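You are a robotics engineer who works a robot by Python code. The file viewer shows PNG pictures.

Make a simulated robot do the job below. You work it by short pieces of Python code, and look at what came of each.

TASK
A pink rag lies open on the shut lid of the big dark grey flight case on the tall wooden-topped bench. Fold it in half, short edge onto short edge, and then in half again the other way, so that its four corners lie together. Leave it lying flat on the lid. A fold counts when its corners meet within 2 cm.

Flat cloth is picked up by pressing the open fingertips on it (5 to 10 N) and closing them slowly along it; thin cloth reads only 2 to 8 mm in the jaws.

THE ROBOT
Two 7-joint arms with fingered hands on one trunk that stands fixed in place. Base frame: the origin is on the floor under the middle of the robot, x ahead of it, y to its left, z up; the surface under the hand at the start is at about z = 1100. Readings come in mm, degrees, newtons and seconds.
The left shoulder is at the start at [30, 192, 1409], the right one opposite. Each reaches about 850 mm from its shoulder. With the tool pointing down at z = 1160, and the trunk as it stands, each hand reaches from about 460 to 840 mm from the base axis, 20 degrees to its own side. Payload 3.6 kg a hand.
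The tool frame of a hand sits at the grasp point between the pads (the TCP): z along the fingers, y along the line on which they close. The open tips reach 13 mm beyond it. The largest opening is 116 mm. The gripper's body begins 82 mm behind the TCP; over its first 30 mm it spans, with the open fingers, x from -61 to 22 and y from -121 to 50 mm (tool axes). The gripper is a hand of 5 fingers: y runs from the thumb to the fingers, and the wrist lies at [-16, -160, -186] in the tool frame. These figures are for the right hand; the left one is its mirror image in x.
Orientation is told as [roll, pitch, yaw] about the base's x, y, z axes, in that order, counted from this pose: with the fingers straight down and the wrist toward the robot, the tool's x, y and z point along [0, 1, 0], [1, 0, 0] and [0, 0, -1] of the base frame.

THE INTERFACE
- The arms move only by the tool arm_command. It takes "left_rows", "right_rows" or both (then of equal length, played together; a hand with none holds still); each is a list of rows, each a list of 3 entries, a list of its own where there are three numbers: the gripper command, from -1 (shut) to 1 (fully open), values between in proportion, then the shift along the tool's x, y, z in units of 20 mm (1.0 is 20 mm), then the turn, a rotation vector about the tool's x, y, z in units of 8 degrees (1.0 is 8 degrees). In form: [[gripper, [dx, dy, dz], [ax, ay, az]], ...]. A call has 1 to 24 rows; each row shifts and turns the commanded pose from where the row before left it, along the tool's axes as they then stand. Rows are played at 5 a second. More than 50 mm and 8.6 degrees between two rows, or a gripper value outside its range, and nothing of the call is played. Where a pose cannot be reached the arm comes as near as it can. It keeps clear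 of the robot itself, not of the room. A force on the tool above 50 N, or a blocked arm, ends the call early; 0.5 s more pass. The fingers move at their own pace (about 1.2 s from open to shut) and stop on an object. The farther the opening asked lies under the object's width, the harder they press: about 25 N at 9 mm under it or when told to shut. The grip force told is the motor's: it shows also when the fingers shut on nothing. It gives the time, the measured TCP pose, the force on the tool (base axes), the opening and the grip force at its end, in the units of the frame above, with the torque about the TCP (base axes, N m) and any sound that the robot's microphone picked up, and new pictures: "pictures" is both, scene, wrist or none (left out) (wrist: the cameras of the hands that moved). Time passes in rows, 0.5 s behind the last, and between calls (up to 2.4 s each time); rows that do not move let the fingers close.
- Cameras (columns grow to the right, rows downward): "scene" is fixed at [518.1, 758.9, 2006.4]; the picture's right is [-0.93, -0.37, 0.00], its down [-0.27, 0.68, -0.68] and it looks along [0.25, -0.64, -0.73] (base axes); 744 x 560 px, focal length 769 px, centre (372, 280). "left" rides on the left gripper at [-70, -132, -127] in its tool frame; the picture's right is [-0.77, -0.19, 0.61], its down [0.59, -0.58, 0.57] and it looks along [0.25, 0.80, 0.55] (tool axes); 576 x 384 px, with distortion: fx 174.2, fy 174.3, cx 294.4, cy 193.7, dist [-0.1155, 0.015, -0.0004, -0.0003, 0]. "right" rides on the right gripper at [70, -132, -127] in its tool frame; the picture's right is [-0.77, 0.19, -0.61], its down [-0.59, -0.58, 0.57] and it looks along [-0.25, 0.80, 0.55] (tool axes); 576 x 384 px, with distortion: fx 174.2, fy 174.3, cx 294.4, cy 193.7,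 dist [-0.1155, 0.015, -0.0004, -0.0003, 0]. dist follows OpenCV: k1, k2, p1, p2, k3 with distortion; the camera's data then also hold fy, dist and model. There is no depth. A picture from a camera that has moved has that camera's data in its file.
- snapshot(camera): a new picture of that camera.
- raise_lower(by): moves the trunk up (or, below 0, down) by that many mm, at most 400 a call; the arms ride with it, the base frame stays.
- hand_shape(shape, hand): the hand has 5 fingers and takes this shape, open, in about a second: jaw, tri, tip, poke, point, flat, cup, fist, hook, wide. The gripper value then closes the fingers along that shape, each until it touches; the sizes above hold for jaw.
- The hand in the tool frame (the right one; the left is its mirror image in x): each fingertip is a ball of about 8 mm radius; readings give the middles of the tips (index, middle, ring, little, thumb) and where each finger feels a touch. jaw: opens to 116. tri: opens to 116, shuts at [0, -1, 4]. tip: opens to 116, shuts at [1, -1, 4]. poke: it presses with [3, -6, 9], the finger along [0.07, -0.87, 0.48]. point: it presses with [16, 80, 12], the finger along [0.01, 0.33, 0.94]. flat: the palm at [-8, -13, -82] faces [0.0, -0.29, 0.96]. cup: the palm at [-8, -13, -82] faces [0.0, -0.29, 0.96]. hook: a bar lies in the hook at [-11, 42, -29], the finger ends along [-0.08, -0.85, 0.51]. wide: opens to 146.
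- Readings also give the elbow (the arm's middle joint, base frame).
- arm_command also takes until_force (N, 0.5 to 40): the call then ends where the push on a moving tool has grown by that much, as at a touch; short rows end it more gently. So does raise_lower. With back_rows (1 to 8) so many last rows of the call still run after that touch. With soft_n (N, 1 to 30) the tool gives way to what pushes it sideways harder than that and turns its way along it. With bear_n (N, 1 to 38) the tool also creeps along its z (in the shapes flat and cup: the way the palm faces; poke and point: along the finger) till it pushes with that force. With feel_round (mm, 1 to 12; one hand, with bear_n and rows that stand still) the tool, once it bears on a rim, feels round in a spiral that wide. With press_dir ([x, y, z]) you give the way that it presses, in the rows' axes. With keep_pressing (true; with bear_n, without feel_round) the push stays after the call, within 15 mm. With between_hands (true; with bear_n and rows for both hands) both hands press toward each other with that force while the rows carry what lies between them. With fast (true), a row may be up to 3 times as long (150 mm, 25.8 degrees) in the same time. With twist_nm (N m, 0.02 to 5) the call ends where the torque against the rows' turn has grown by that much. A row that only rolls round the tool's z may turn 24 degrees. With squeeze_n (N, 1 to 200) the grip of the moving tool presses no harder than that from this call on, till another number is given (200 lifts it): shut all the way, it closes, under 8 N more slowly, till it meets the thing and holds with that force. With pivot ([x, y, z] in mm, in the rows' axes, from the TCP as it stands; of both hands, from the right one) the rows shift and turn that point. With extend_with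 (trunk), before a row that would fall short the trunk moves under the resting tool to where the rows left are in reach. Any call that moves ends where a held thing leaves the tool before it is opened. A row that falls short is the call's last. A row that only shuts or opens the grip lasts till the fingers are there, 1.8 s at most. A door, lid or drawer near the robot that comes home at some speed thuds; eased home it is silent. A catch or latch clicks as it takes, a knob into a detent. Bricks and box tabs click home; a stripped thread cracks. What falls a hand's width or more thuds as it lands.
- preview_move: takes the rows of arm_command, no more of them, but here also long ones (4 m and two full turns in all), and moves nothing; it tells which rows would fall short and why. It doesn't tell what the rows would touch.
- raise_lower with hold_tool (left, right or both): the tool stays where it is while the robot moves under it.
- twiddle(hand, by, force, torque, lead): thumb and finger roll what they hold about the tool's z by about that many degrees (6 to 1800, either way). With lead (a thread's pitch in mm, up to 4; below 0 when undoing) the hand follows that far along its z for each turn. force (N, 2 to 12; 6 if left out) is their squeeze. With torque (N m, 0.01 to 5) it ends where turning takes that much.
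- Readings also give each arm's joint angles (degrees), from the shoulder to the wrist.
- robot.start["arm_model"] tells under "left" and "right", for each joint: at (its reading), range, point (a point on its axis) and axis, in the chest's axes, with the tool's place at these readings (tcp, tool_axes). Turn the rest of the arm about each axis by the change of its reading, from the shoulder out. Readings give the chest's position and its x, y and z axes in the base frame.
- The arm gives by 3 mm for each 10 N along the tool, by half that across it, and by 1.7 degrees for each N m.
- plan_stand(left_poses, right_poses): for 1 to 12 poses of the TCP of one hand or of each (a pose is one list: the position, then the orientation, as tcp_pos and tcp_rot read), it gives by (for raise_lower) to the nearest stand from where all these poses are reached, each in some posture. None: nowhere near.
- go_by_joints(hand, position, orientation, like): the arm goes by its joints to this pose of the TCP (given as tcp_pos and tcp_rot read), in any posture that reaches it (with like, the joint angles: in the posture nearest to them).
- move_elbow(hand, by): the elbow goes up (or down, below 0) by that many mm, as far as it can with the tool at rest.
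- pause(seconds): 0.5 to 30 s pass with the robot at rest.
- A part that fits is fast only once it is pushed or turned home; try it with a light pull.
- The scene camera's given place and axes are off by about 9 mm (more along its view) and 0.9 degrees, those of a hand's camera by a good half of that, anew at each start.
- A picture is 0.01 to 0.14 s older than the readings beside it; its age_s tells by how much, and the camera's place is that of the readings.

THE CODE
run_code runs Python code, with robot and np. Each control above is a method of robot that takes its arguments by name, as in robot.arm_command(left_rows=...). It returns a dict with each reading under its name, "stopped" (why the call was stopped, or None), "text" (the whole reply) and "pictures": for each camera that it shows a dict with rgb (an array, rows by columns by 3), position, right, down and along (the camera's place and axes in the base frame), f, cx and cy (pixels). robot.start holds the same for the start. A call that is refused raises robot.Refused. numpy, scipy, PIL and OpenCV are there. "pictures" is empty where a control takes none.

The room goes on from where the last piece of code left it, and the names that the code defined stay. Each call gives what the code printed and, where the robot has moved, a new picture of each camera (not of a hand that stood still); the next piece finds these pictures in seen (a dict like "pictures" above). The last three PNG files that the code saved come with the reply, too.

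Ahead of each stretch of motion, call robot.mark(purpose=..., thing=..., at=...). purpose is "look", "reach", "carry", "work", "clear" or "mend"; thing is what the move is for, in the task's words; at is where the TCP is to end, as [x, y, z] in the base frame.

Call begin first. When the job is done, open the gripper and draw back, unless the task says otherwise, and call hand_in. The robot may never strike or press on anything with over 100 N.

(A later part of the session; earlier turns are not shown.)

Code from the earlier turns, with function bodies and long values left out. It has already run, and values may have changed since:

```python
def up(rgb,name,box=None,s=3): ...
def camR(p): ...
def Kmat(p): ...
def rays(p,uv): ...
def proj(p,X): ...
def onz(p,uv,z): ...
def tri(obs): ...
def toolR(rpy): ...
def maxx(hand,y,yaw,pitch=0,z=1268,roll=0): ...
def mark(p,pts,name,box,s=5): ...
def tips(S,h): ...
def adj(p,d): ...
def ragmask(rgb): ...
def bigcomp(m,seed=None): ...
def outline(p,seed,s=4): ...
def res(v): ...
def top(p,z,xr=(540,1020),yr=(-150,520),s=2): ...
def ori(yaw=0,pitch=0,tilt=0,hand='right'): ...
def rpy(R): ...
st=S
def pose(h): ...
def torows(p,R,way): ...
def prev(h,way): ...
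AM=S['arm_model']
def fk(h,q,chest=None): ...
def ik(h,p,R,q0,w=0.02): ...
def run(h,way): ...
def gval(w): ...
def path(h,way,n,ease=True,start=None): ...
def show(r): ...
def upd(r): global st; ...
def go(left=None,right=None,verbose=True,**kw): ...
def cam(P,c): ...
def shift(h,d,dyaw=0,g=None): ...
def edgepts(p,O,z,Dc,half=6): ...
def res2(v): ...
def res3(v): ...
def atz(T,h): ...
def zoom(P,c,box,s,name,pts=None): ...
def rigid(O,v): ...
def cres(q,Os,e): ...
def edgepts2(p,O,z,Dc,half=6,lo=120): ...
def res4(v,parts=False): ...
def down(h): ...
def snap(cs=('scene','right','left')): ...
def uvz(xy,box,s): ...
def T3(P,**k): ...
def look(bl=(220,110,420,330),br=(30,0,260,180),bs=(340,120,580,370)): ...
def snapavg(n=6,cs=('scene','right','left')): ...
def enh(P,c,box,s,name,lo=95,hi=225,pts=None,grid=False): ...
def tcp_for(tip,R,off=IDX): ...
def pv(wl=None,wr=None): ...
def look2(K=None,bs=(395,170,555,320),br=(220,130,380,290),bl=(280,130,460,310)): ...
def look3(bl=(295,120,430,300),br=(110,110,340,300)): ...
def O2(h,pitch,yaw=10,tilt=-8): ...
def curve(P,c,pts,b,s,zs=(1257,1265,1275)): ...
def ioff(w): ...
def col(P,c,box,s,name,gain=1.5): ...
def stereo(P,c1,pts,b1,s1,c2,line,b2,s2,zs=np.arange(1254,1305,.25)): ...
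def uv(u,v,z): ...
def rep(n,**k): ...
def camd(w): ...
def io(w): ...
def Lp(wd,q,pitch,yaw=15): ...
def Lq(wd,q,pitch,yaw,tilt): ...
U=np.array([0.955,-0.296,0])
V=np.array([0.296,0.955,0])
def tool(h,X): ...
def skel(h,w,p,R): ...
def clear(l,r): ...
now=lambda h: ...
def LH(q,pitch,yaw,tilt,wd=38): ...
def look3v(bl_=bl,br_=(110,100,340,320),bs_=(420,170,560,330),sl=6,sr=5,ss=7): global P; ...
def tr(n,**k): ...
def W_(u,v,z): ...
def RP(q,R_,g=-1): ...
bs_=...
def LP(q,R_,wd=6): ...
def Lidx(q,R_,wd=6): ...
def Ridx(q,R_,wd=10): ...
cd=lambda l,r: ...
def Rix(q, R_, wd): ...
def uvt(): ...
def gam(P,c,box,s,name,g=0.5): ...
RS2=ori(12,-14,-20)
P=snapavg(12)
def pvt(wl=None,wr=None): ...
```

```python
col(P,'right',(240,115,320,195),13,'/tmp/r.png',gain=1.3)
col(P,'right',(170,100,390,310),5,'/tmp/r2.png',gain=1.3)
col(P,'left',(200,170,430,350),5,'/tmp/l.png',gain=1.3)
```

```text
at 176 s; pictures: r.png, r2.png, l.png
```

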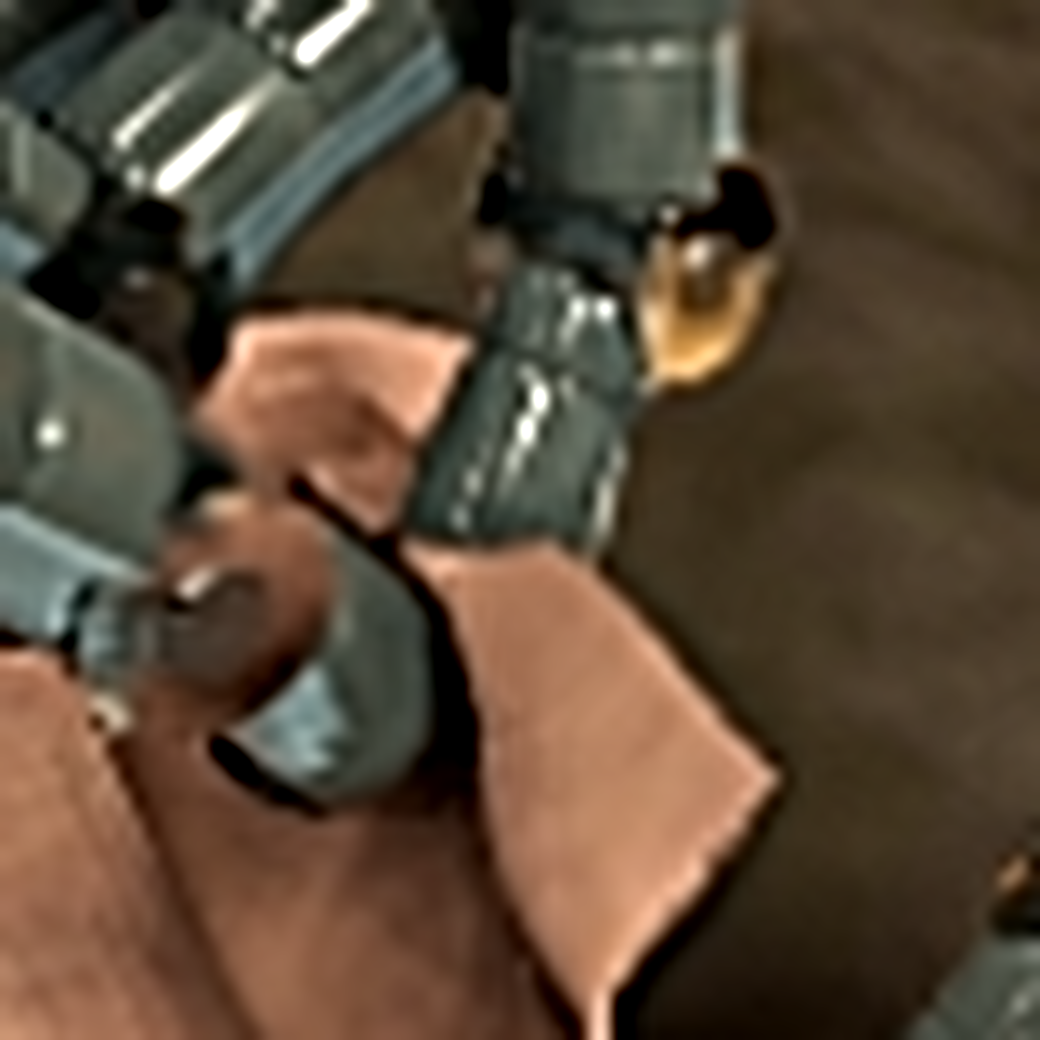

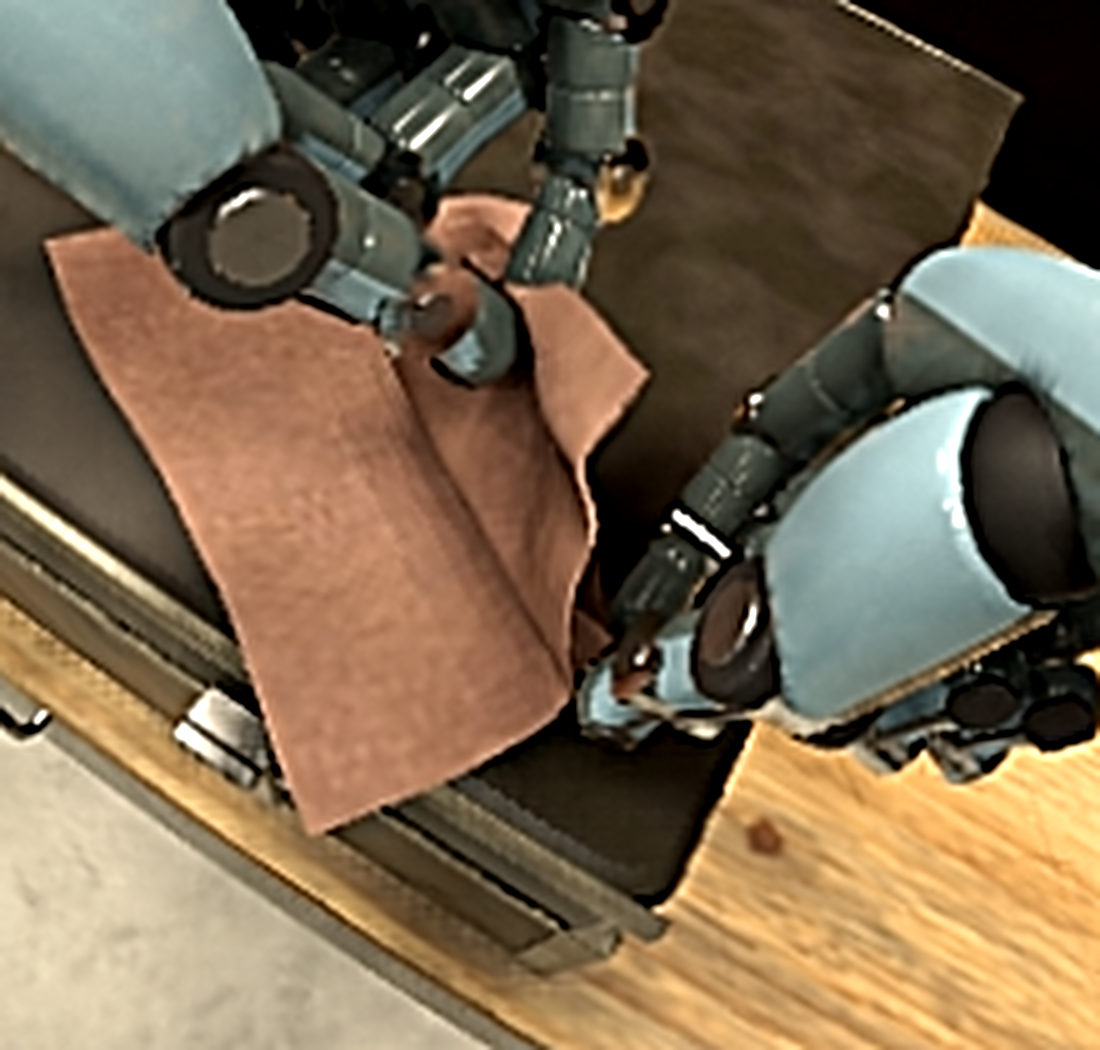

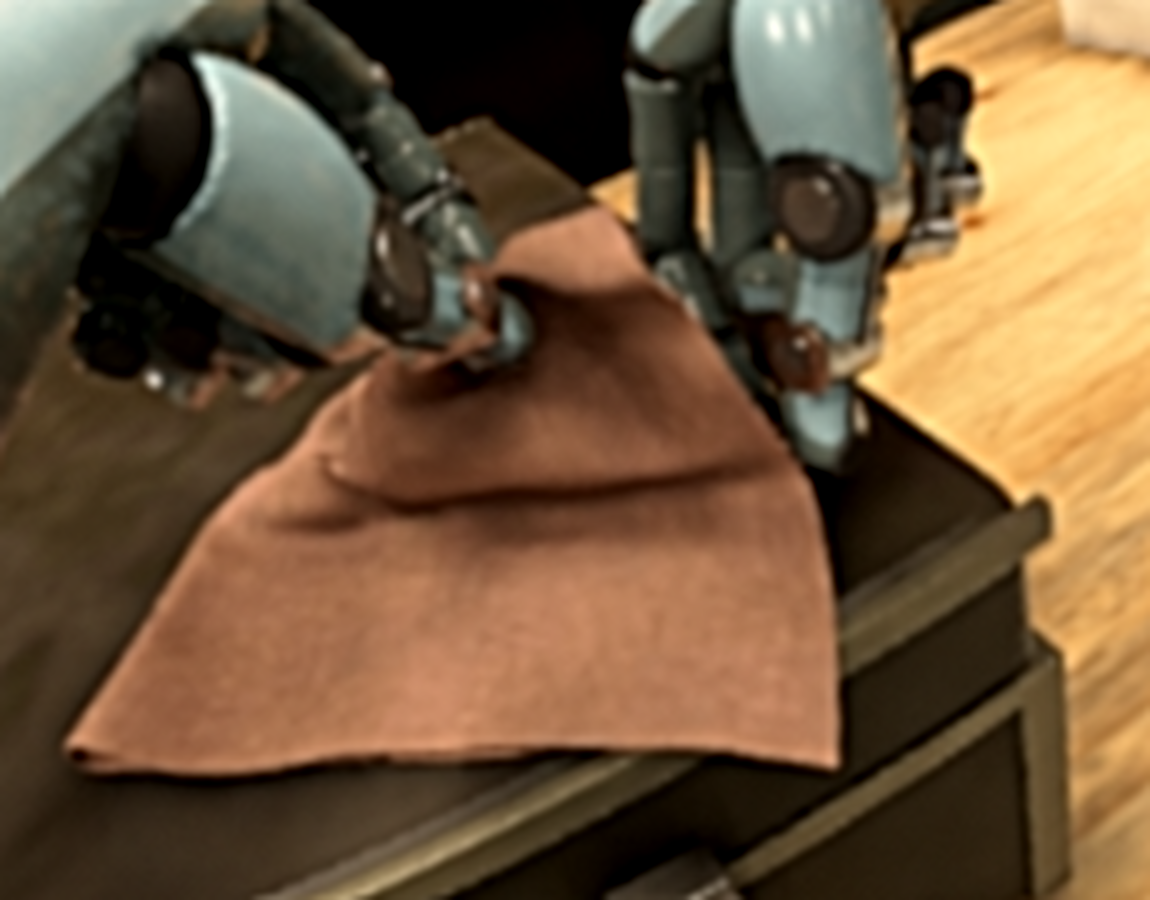

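```python
curve(P,'right',[(670,905),(745,740),(1020,100),(640,905),(500,795)],(170,100,390,310),5,zs=(1255.5,))
wr=path('right',[Rix(W_(623,119,1275),RS2,28),Rix(W_(620,120,1290),RS2,40)],4)
print([clear(now('left'),b) for b in wr])
if pv(wr=wr):
    robot.mark(purpose='mend',thing='pink rag, ridge in the outer layer',at=wr[-1][1].round().tolist())
    go(right=wr,verbose=False)
    bl_=(320,220,400,300);br_=(250,190,330,280)
    look3v(bl_,br_,bs_,12,12);uvt()
    gam(P,'right',br_,12,'/tmp/r.png',0.8);gam(P,'left',bl_,12,'/tmp/l.png',0.8)
```

```text
right (670, 905) [array([ 574.1, -105.9, 1255.5])]
right (745, 740) [array([ 614.7, -105.4, 1255.5])]
right (1020, 100) [array([ 985.1, -104.2, 1255.5])]
right (640, 905) [array([ 571. , -100.4, 1255.5])]
right (500, 795) [array([ 574.8,  -64.5, 1255.5])]
[(39, 1, 2), (38, 1, 2), (36, 1, 2), (33, 1, 2)]
['every row is in reach']
stopped None; time_s 177.2; left_tcp_pos [638.4, -16.5, 1325.0]; left_tcp_rot [-21.8, -21.0, -12.0]; left_wrist_force [0.3, 0.8, -0.5]; left_gripper_width 6.8; left_grasp_force 2.4; right_tcp_pos [600.1, -75.9, 1298.6]; right_tcp_rot [20.1, 14.1, 12.0]; right_wrist_force [-0.2, 0.8, 0.1]; right_gripper_width 40.5; right_grasp_force 0.0; 
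left [[619.3, 170.2, 1324.0], [604.4, 169.4, 1317.5]]
right [[616.5, 118.5, 1287.7], [568.3, 92.8, 1301.8]]
at 177 s; pictures: scene, right, s.png, r.png, l.png
```

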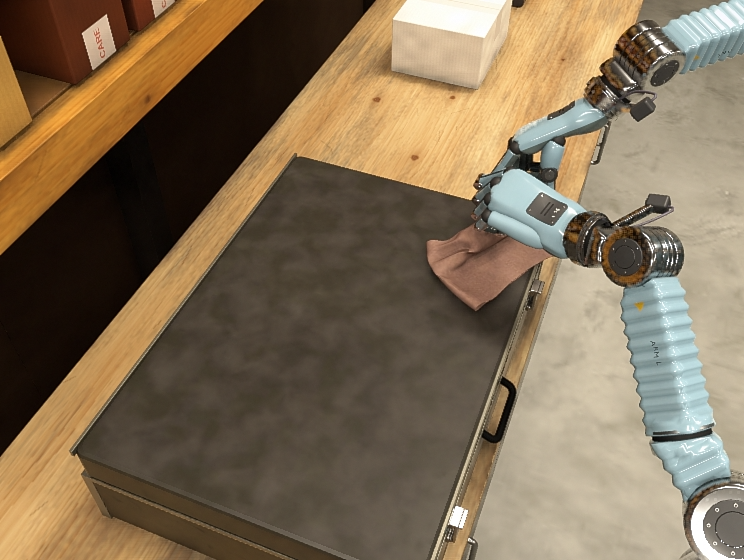

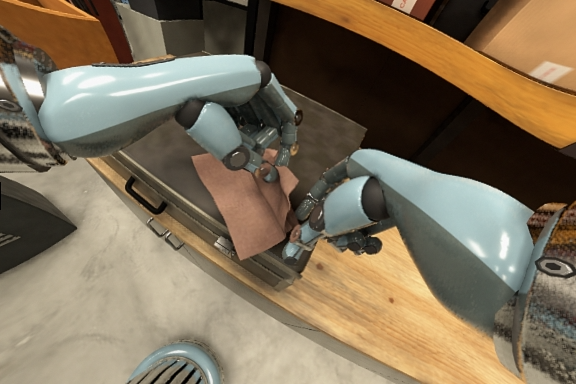

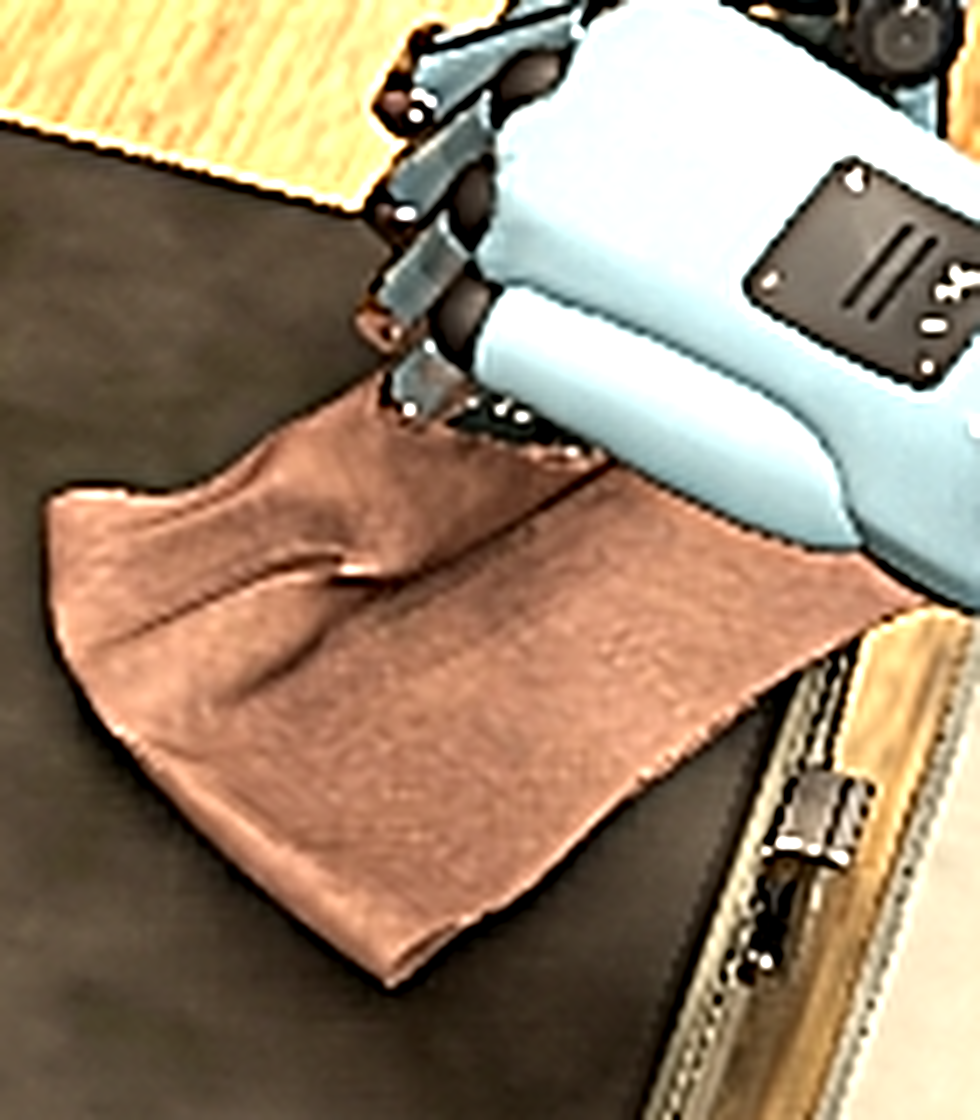

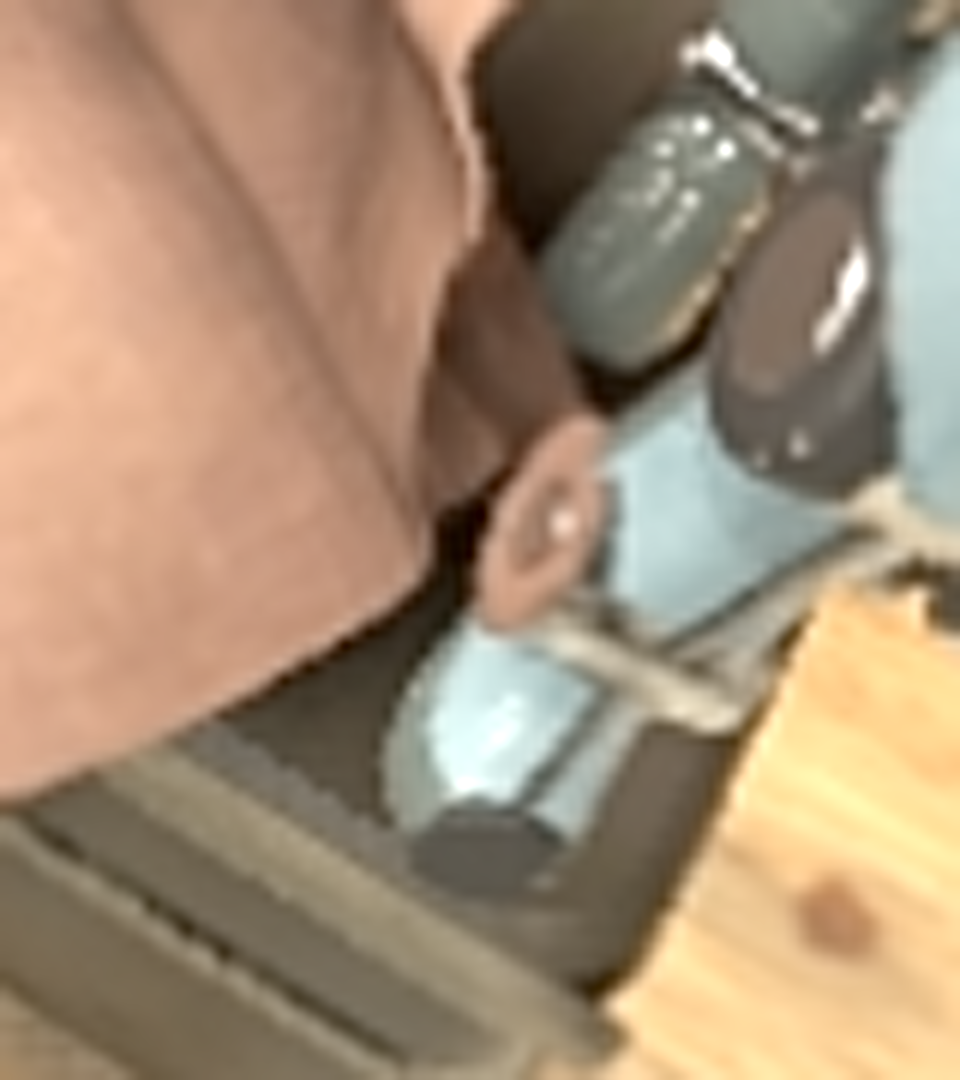

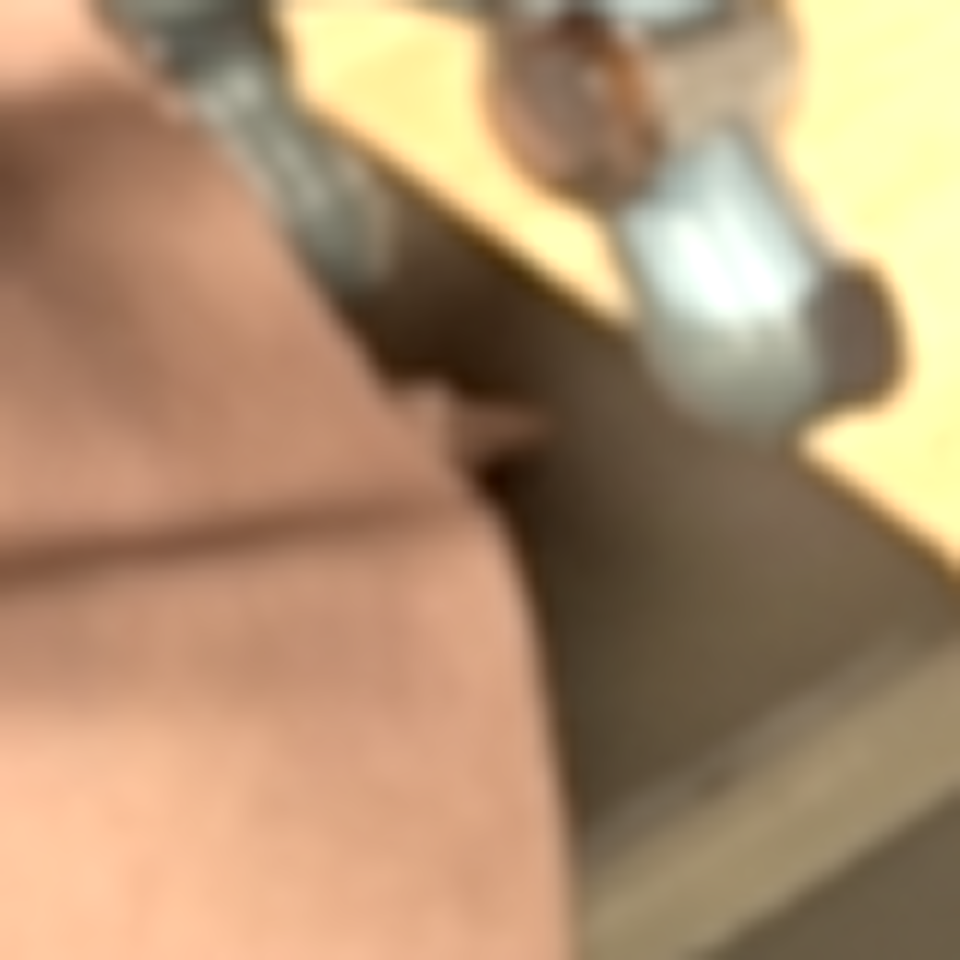

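```python
tr('ridge end',left=((442,380),bl_,12),right=((505,450),br_,12))
X=stereo(P,'left',[(555,417)],bl_,12,'right',[(495,220),(585,410),(680,610)],br_,12)[0];print('corner u,v',X@U,X@V)
for xy in [(495,220),(540,310),(585,410),(435,335),(430,505)]:
    X=[onz(cam(P,'right'),uvz(xy,br_,12),z)[0] for z in (1257,1262,1267,1272)];print(xy,[(round(x@U),round(x@V),round(x[2])) for x in X])
```

```text
ridge end [ 603.6  -68.  1283.1] 0.8 u,v 596.5 113.7
(555, 417) [ 616.1  -86.5 1259. ] 0.0
corner u,v 613.947992934617 99.77240732351044
(495, 220) [(630, 141, 1257), (627, 140, 1262), (624, 138, 1267), (621, 137, 1272)]
(540, 310) [(626, 129, 1257), (623, 128, 1262), (620, 127, 1267), (617, 126, 1272)]
(585, 410) [(621, 117, 1257), (618, 116, 1262), (616, 115, 1267), (613, 114, 1272)]
(435, 335) [(614, 134, 1257), (611, 133, 1262), (609, 132, 1267), (606, 131, 1272)]
(430, 505) [(599, 120, 1257), (597, 119, 1262), (595, 118, 1267), (592, 117, 1272)]
at 177 s; pictures: none, as the robot has not moved
```

```python
RD=ori(12,-9,-18)
def Rib(q,R_,wd=40): return (gval(wd),np.array(q,float)-R_@np.array(st['right_fingertips'][0]),R_)
wr=path('right',[Rib(W_(607,112,1284),RD),Rib(W_(609,111,1275),RD),Rib(W_(611,110,1268),RD)],5)
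if pv(wr=wr):
    robot.mark(purpose='mend',thing='pink rag, outer layer smoothed flat',at=W_(682,126,1270).round().tolist())
    go(right=wr,verbose=False);uvt()
    p_,R_=pose('right')
    wr=[(gval(40),p_,R_)]*4+[(gval(40),p_+W_(5*i,1.2*i,0),R_) for i in range(1,6)]
    go(right=wr,verbose=False,bear_n=3,press_dir=down('right'),keep_pressing=True);uvt()
    bl_=(320,220,400,300);br_=(240,190,330,290)
    look3v(bl_,br_,bs_,12,11)
    gam(P,'right',br_,11,'/tmp/r.png',0.8);gam(P,'left',bl_,12,'/tmp/l.png',0.8)
```

```text
['every row is in reach']
stopped None; time_s 178.7; left_tcp_pos [638.3, -16.4, 1325.0]; left_tcp_rot [-21.8, -21.0, -12.0]; left_wrist_force [0.2, -0.3, -0.5]; left_gripper_width 6.8; left_grasp_force 2.5; right_tcp_pos [591.6, -83.0, 1276.8]; right_tcp_rot [17.7, 8.7, 12.3]; right_wrist_force [-0.1, -0.1, 0.6]; right_gripper_width 39.7; right_grasp_force 0.1; 
left [[619.2, 170.2, 1324.0], [604.2, 169.5, 1317.5]]
right [[611.3, 109.6, 1268.3], [562.6, 84.0, 1278.3]]
stopped None; time_s 180.9; left_tcp_pos [638.0, -16.4, 1325.1]; left_tcp_rot [-21.8, -21.0, -12.0]; left_wrist_force [-0.1, -0.5, 0.3]; left_gripper_width 6.8; left_grasp_force 2.7; right_tcp_pos [616.9, -83.3, 1272.2]; right_tcp_rot [17.8, 8.6, 12.3]; right_wrist_force [-0.8, -0.6, 3.6]; right_gripper_width 39.7; right_grasp_force 0.0; 
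left [[618.9, 170.1, 1324.1], [604.0, 169.4, 1317.6]]
right [[635.9, 117.7, 1265.2], [586.8, 91.2, 1273.7]]
at 182 s; pictures: scene, right, s.png, r.png, l.png
```

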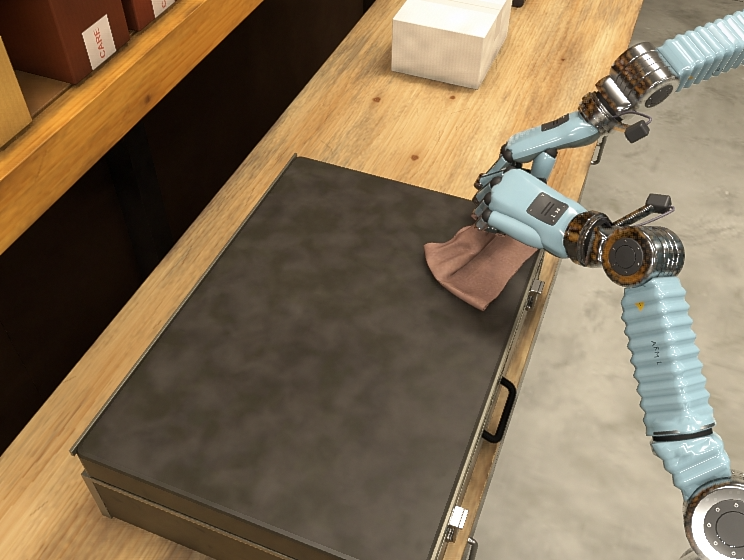

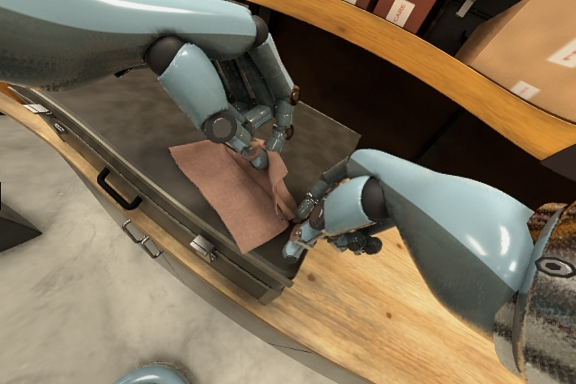

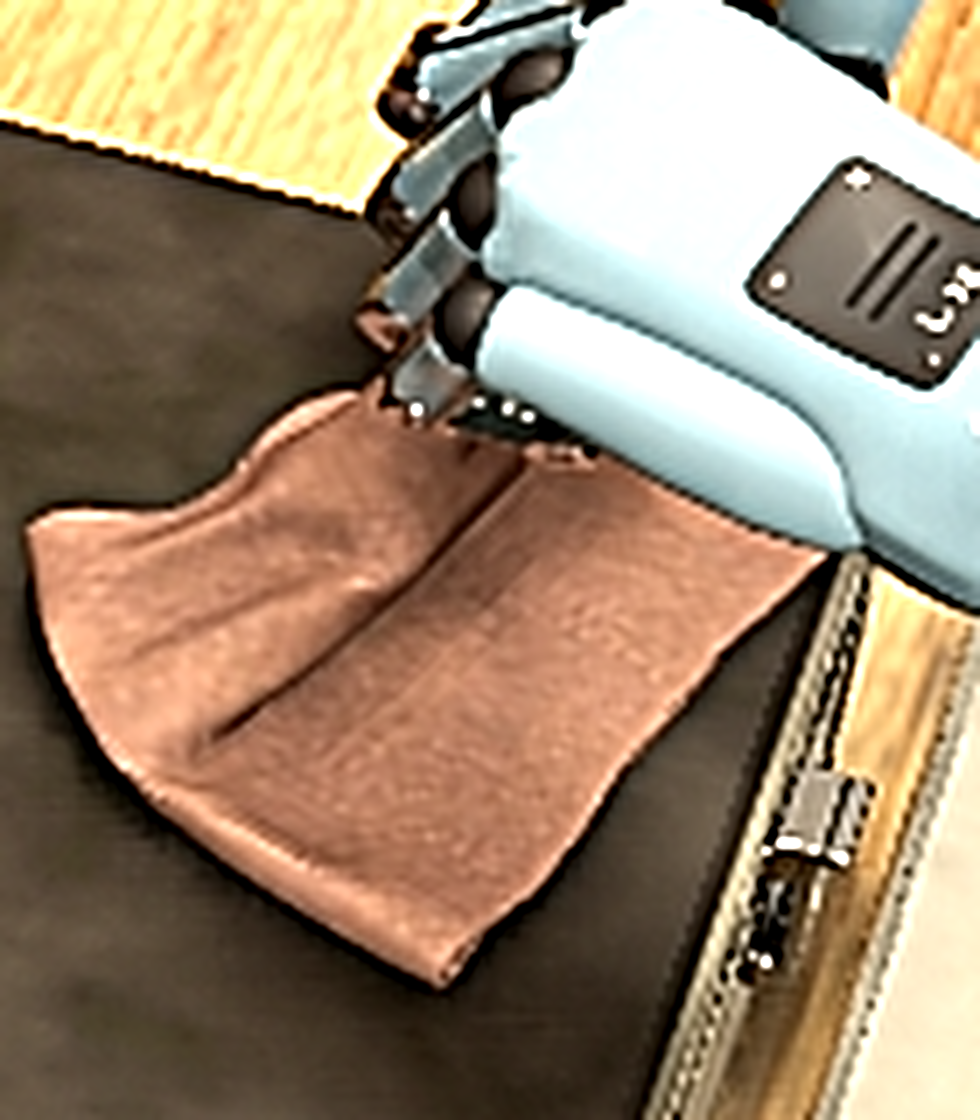

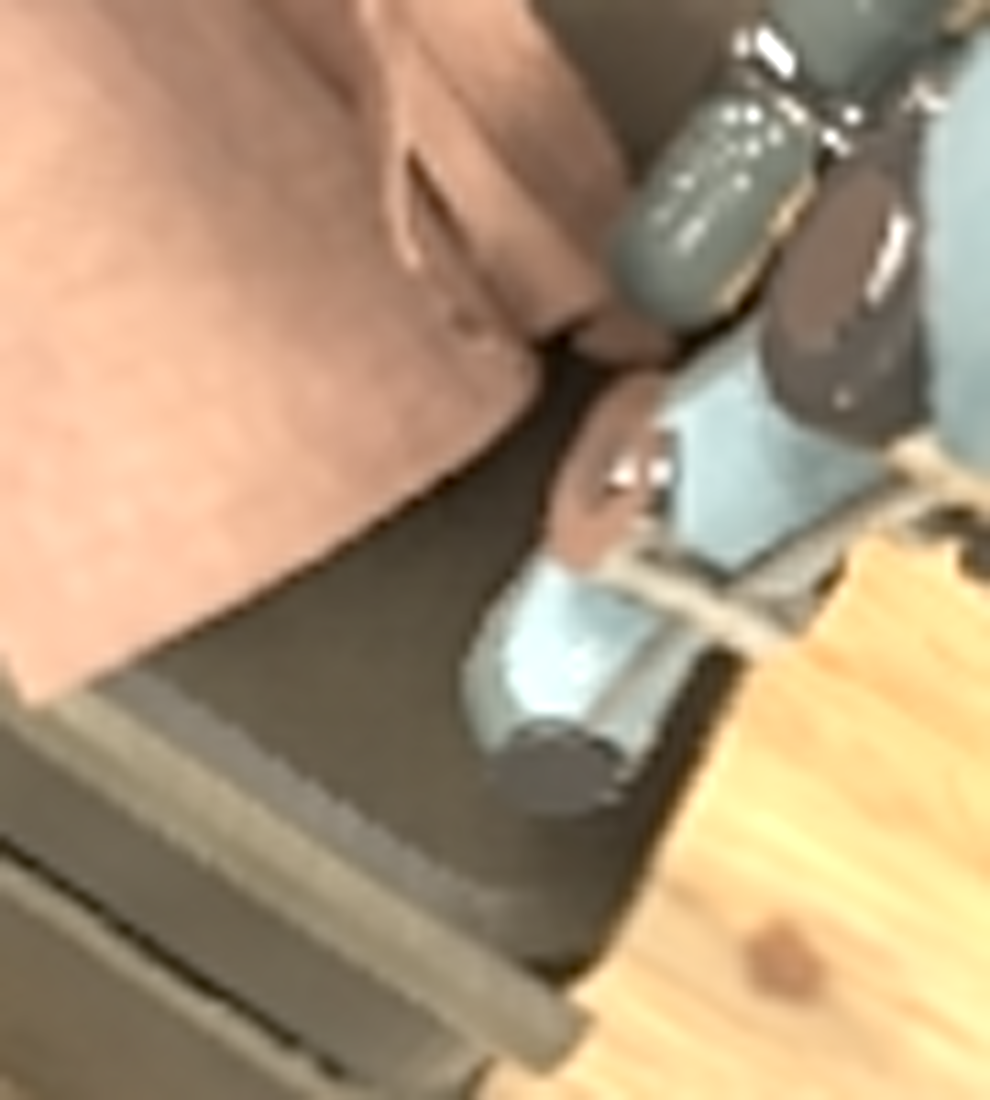

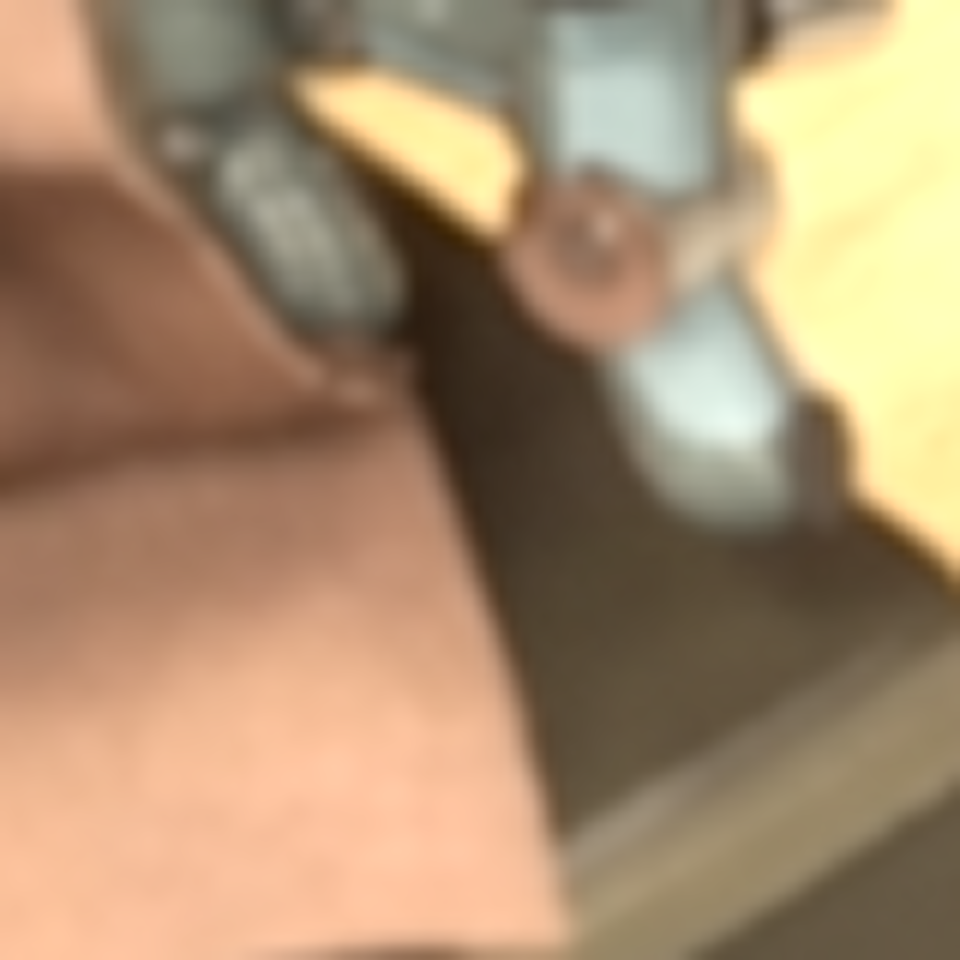

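```python
tr('near',right=((25,705),br_,11),left=(((367.5-320)*12,(299.5-220)*12),bl_,12))
print([ (round(x@U),round(x@V)) for x in [onz(cam(P,'right'),uvz((25,705),br_,11),1258)[0],onz(cam(P,'scene'),uvz((440,990),bs_,7),1261)[0],onz(cam(P,'scene'),uvz((820,555),bs_,7),1261)[0],onz(cam(P,'scene'),uvz((520,465),bs_,7),1263)[0]]])
def Lo(q,R_,wd): # left index ball at q
    return (gval(wd),np.array(q,float)-R_@np.array([0.3,max(7+wd/2,5),3.3]),R_)
RP42=O2('left',42,12,-18)
wl=path('left',[Lo(W_(624,172,1324),O2('left',32,12,-20),30),Lo(W_(628,174,1317),RP42,50)],8)
w=wl[-1];th=w[1]+w[2]@[-1,-34.5,4.2];print('thumb',th@U,th@V,th[2]);S_=skel('left',50,w[1],w[2]);print('lowest by segment',(S_[:,2]-S_[:,3]).reshape(-1,7).min(1).round())
print([clear(a,now('right')) for a in wl]);pvt(wl=wl)
```

```text
near [ 565.9  -50.5 1257.4] 0.2 u,v 555.4 119.3
[(555, 119), (554, 289), (558, 143), (619, 161)]
thumb 579.0096679662587 167.96129371374303 1272.1652569156574
lowest by segment [1309. 1331. 1353. 1262. 1279. 1292. 1324. 1289. 1290. 1307.]
[(45, 1, 2), (46, 1, 2), (46, 1, 2), (46, 0, 2), (45, 0, 2), (44, 0, 2), (44, 0, 2), (43, 0, 2)]
every row is in reach
left fingertips at the last pose, as now bent (base frame): [[630.0, -16.0, 1299.0], [588.0, 20.0, 1318.0], [585.0, 40.0, 1317.0], [584.0, 54.0, 1319.0], [618.0, -13.0, 1288.0]]
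at 182 s; pictures: scene
```

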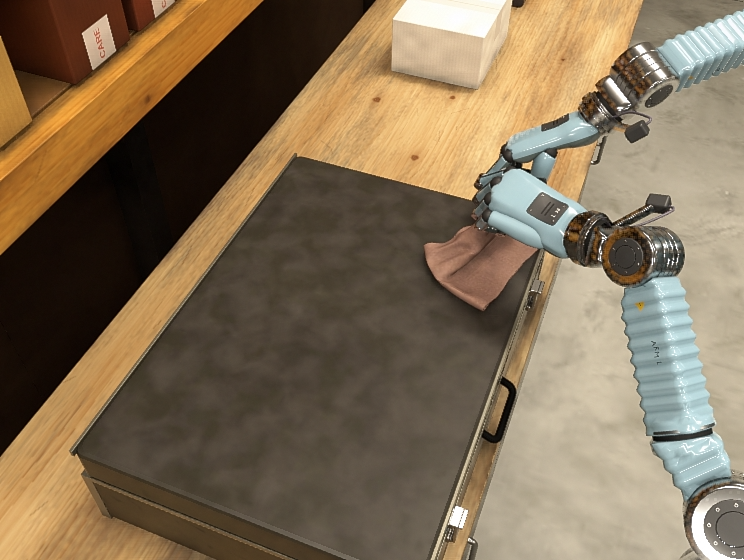

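```python
wl=path('left',[Lo(W_(624,172,1325),O2('left',32,12,-20),30),Lo(W_(628,174,1319),RP42,50)],8)
if pv(wl):
    robot.mark(purpose='mend',thing='pink rag, near half held down',at=wl[-1][1].round().tolist())
    go(left=wl,verbose=False);uvt()
    p_,R_=pose('left')
    go(left=[(gval(50),p_,R_)]*5,verbose=False,bear_n=3,press_dir=down('left'),keep_pressing=True);uvt()
    bl_=(220,170,400,300);br_=(160,100,340,280)
    look3v(bl_,br_,bs_,6,6)
```

```text
['every row is in reach']
stopped None; time_s 184.0; left_tcp_pos [624.3, -10.4, 1301.5]; left_tcp_rot [-18.2, -42.0, -12.0]; left_wrist_force [0.1, 0.7, -0.4]; left_gripper_width 48.7; left_grasp_force 0.1; right_tcp_pos [617.6, -84.6, 1273.0]; right_tcp_rot [17.7, 8.5, 12.2]; right_wrist_force [-1.0, 0.2, 3.4]; right_gripper_width 40.5; right_grasp_force 0.1; 
left [[625.2, 177.0, 1319.6], [577.4, 171.7, 1275.9]]
right [[638.2, 117.5, 1265.2], [587.9, 90.2, 1274.4]]
stopped None; time_s 185.5; left_tcp_pos [625.2, -11.8, 1295.3]; left_tcp_rot [-18.3, -41.9, -12.1]; left_wrist_force [0.5, 1.4, 0.5]; left_gripper_width 48.8; left_grasp_force 0.1; right_tcp_pos [617.3, -84.3, 1273.4]; right_tcp_rot [17.7, 8.4, 12.2]; right_wrist_force [-0.7, -0.2, 3.7]; right_gripper_width 40.5; right_grasp_force 0.2; 
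left [[626.5, 175.9, 1313.4], [578.6, 170.6, 1269.7]]
right [[636.6, 116.4, 1265.1], [587.5, 90.4, 1274.8]]
at 186 s; pictures: scene, left, l.png, r.png, s.png
```

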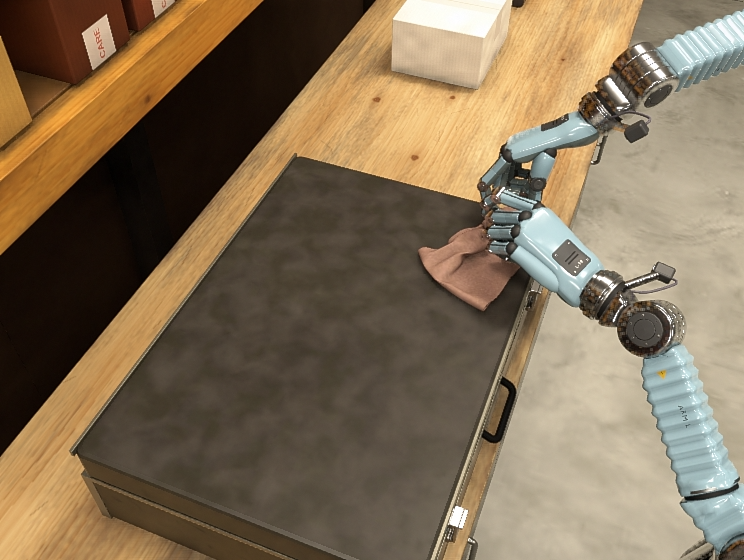

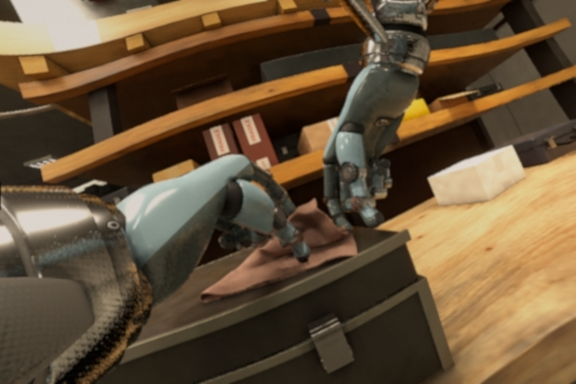

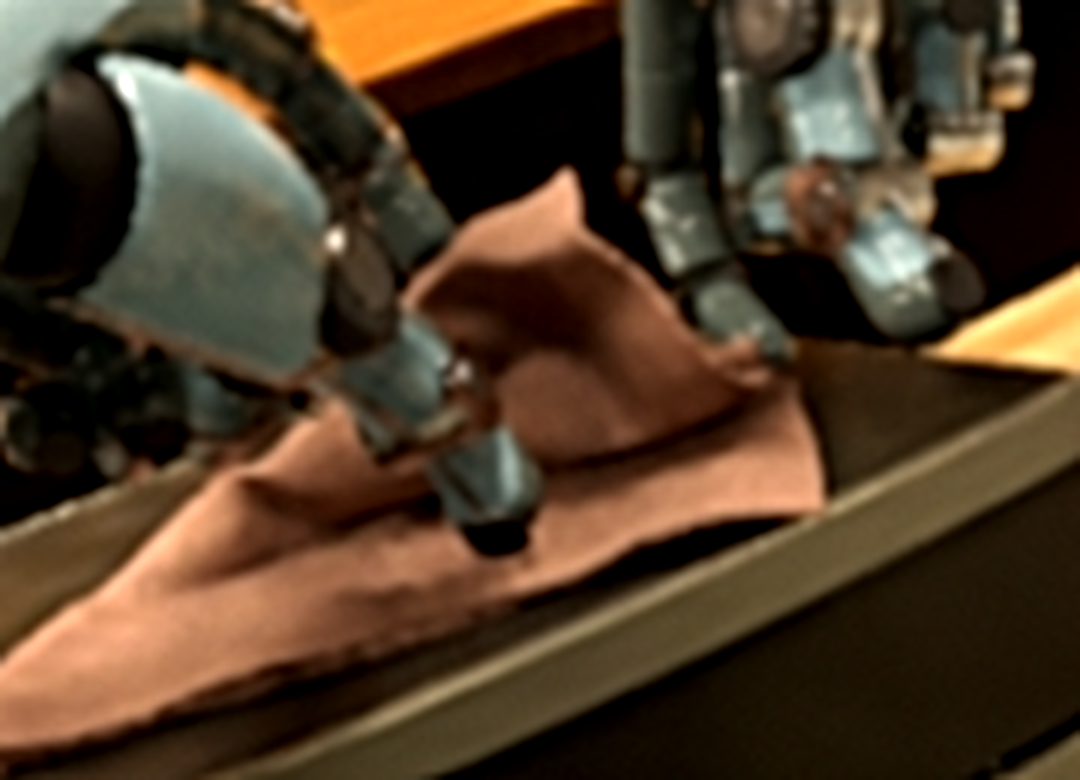

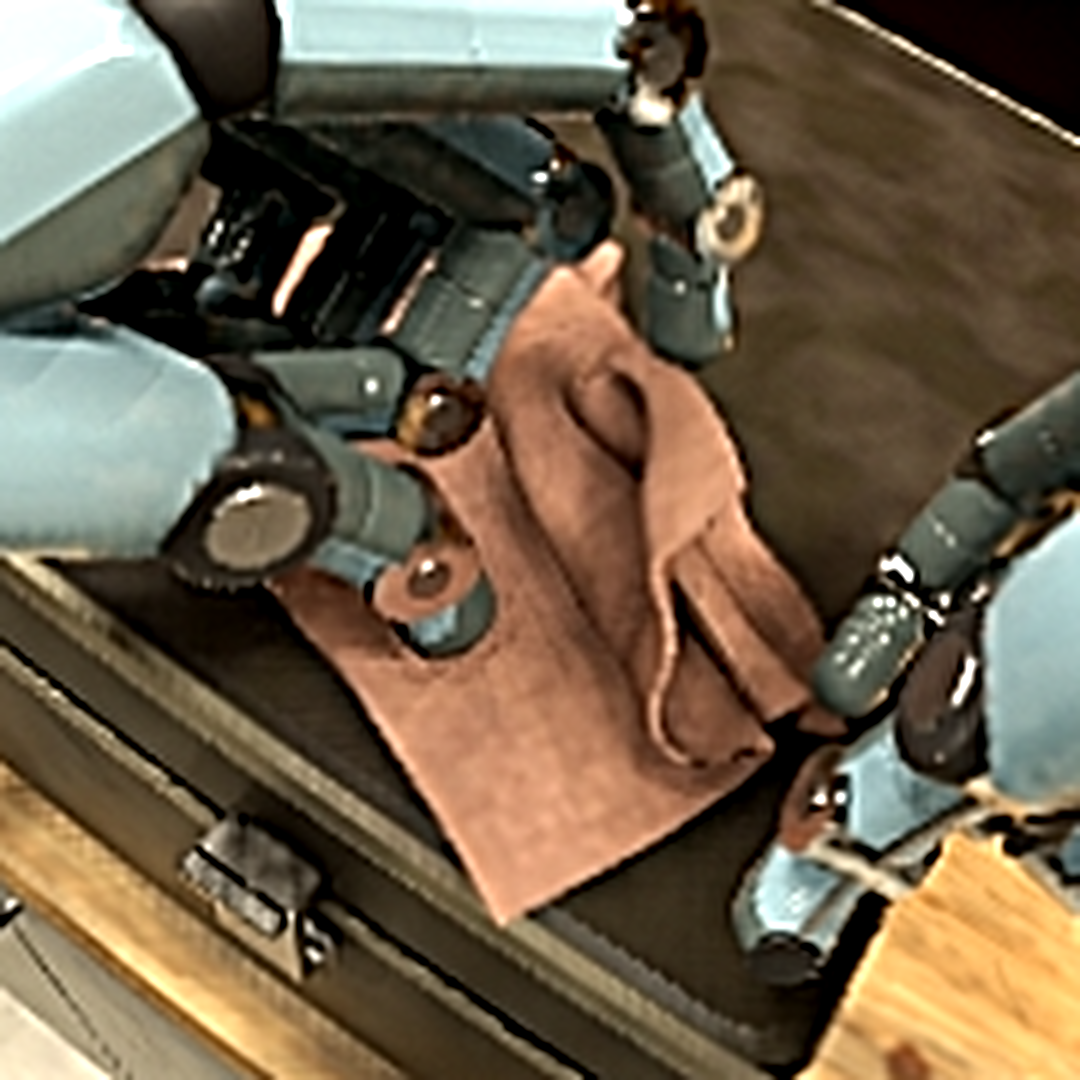

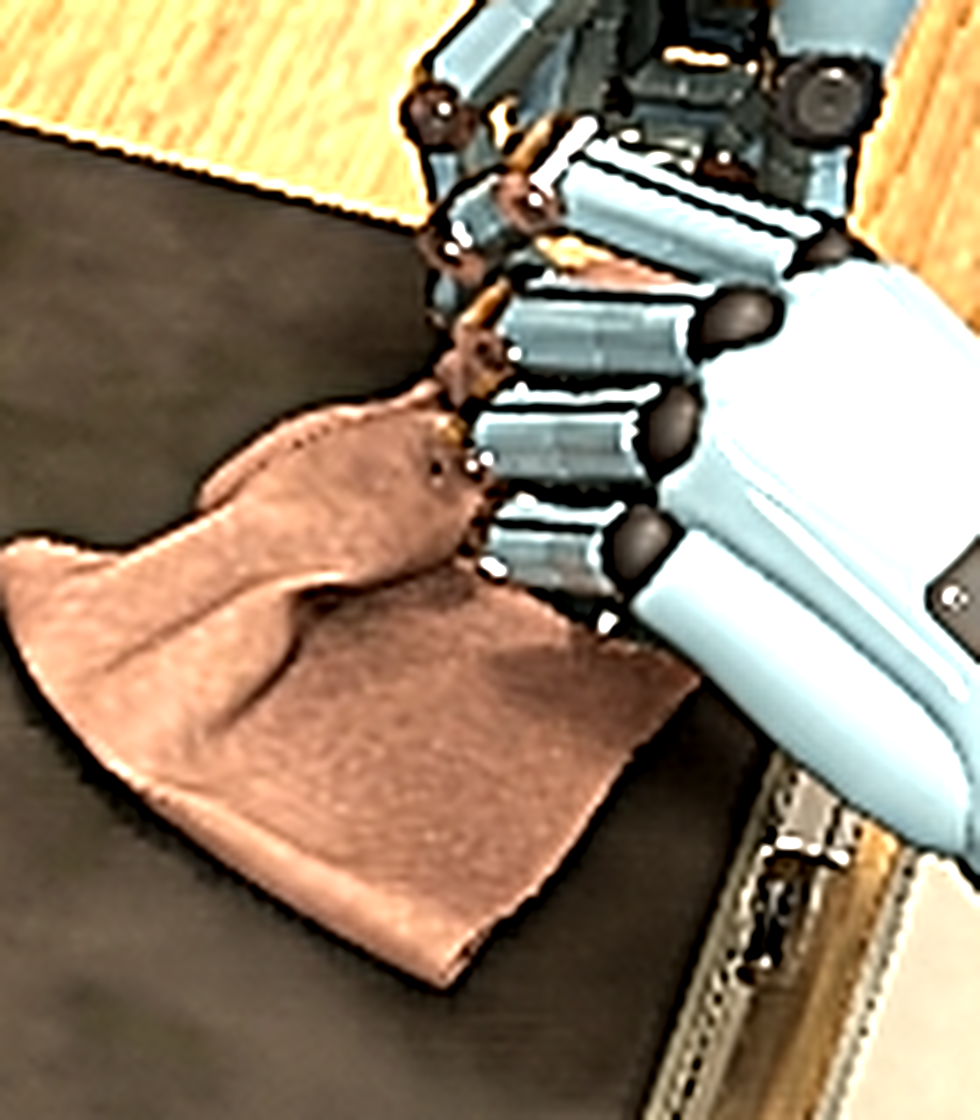

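```python
print([l for l in st['text'].split('\n') if 'press' in l or 'touch' in l or 'stop' in l])
p_,R_=pose('left')
go(left=[(gval(50),p_,R_)]*3,verbose=False,bear_n=4,press_dir=down('left'),keep_pressing=True);uvt()
print([l for l in st['text'].split('\n') if 'press' in l or 'touch' in l or 'stop' in l])
if st['left_wrist_force'][2]>2:
    p_,R_=pose('right');q0=tips(st,'right')[0];d_=W_(682,134,q0[2])-q0
    wr=[(gval(40),p_+d_*t,R_) for t in np.linspace(0,1,8)[1:]]
    print([clear(now('left'),b) for b in wr])
    if pv(wr=wr):
        robot.mark(purpose='mend',thing='pink rag, outer layer smoothed flat',at=wr[-1][1].round().tolist())
        go(right=wr,verbose=False,bear_n=3,press_dir=down('right'),keep_pressing=True);uvt()
        bl_=(200,170,400,310);br_=(140,100,340,300)
        look3v(bl_,br_,(400,170,560,330),6,5,6)
```

```text
['left_still pressing with: 3', 'right_still pressing with: 3', 'right_touch: [[-5.1, 26.4, 13.0], -, -, -, -]']
stopped None; time_s 186.6; left_tcp_pos [624.2, -12.7, 1291.0]; left_tcp_rot [-18.3, -42.0, -12.1]; left_wrist_force [-0.1, 0.1, 4.1]; left_gripper_width 48.4; left_grasp_force 0.1; right_tcp_pos [617.1, -84.3, 1273.4]; right_tcp_rot [17.7, 8.4, 12.2]; right_wrist_force [0.2, 0.5, 2.7]; right_gripper_width 40.6; right_grasp_force 0.1; 
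left [[625.7, 174.7, 1309.1], [577.9, 169.5, 1265.4]]
right [[636.4, 116.4, 1265.1], [587.3, 90.3, 1274.8]]
['left_still pressing with: 4', 'right_still pressing with: 3', 'right_touch: [[-4.6, 27.0, 12.3], -, -, -, -]']
[(46, 0, 1), (49, 0, 1), (52, 0, 1), (52, 0, 4), (50, 0, 4), (48, 0, 4), (46, 0, 4)]
['every row is in reach']
stopped None; time_s 188.4; left_tcp_pos [625.4, -12.3, 1292.9]; left_tcp_rot [-18.3, -42.0, -12.0]; left_wrist_force [0.5, -0.1, 3.3]; left_gripper_width 49.6; left_grasp_force 0.1; right_tcp_pos [665.0, -81.6, 1273.6]; right_tcp_rot [17.8, 8.7, 12.3]; right_wrist_force [-0.4, 0.0, 2.1]; right_gripper_width 40.3; right_grasp_force 0.0; 
left [[626.8, 175.5, 1311.0], [579.5, 170.1, 1267.4]]
right [[682.5, 132.8, 1265.8], [632.3, 107.0, 1275.1]]
at 188 s; pictures: scene, right, l.png, r.png, s.png
```

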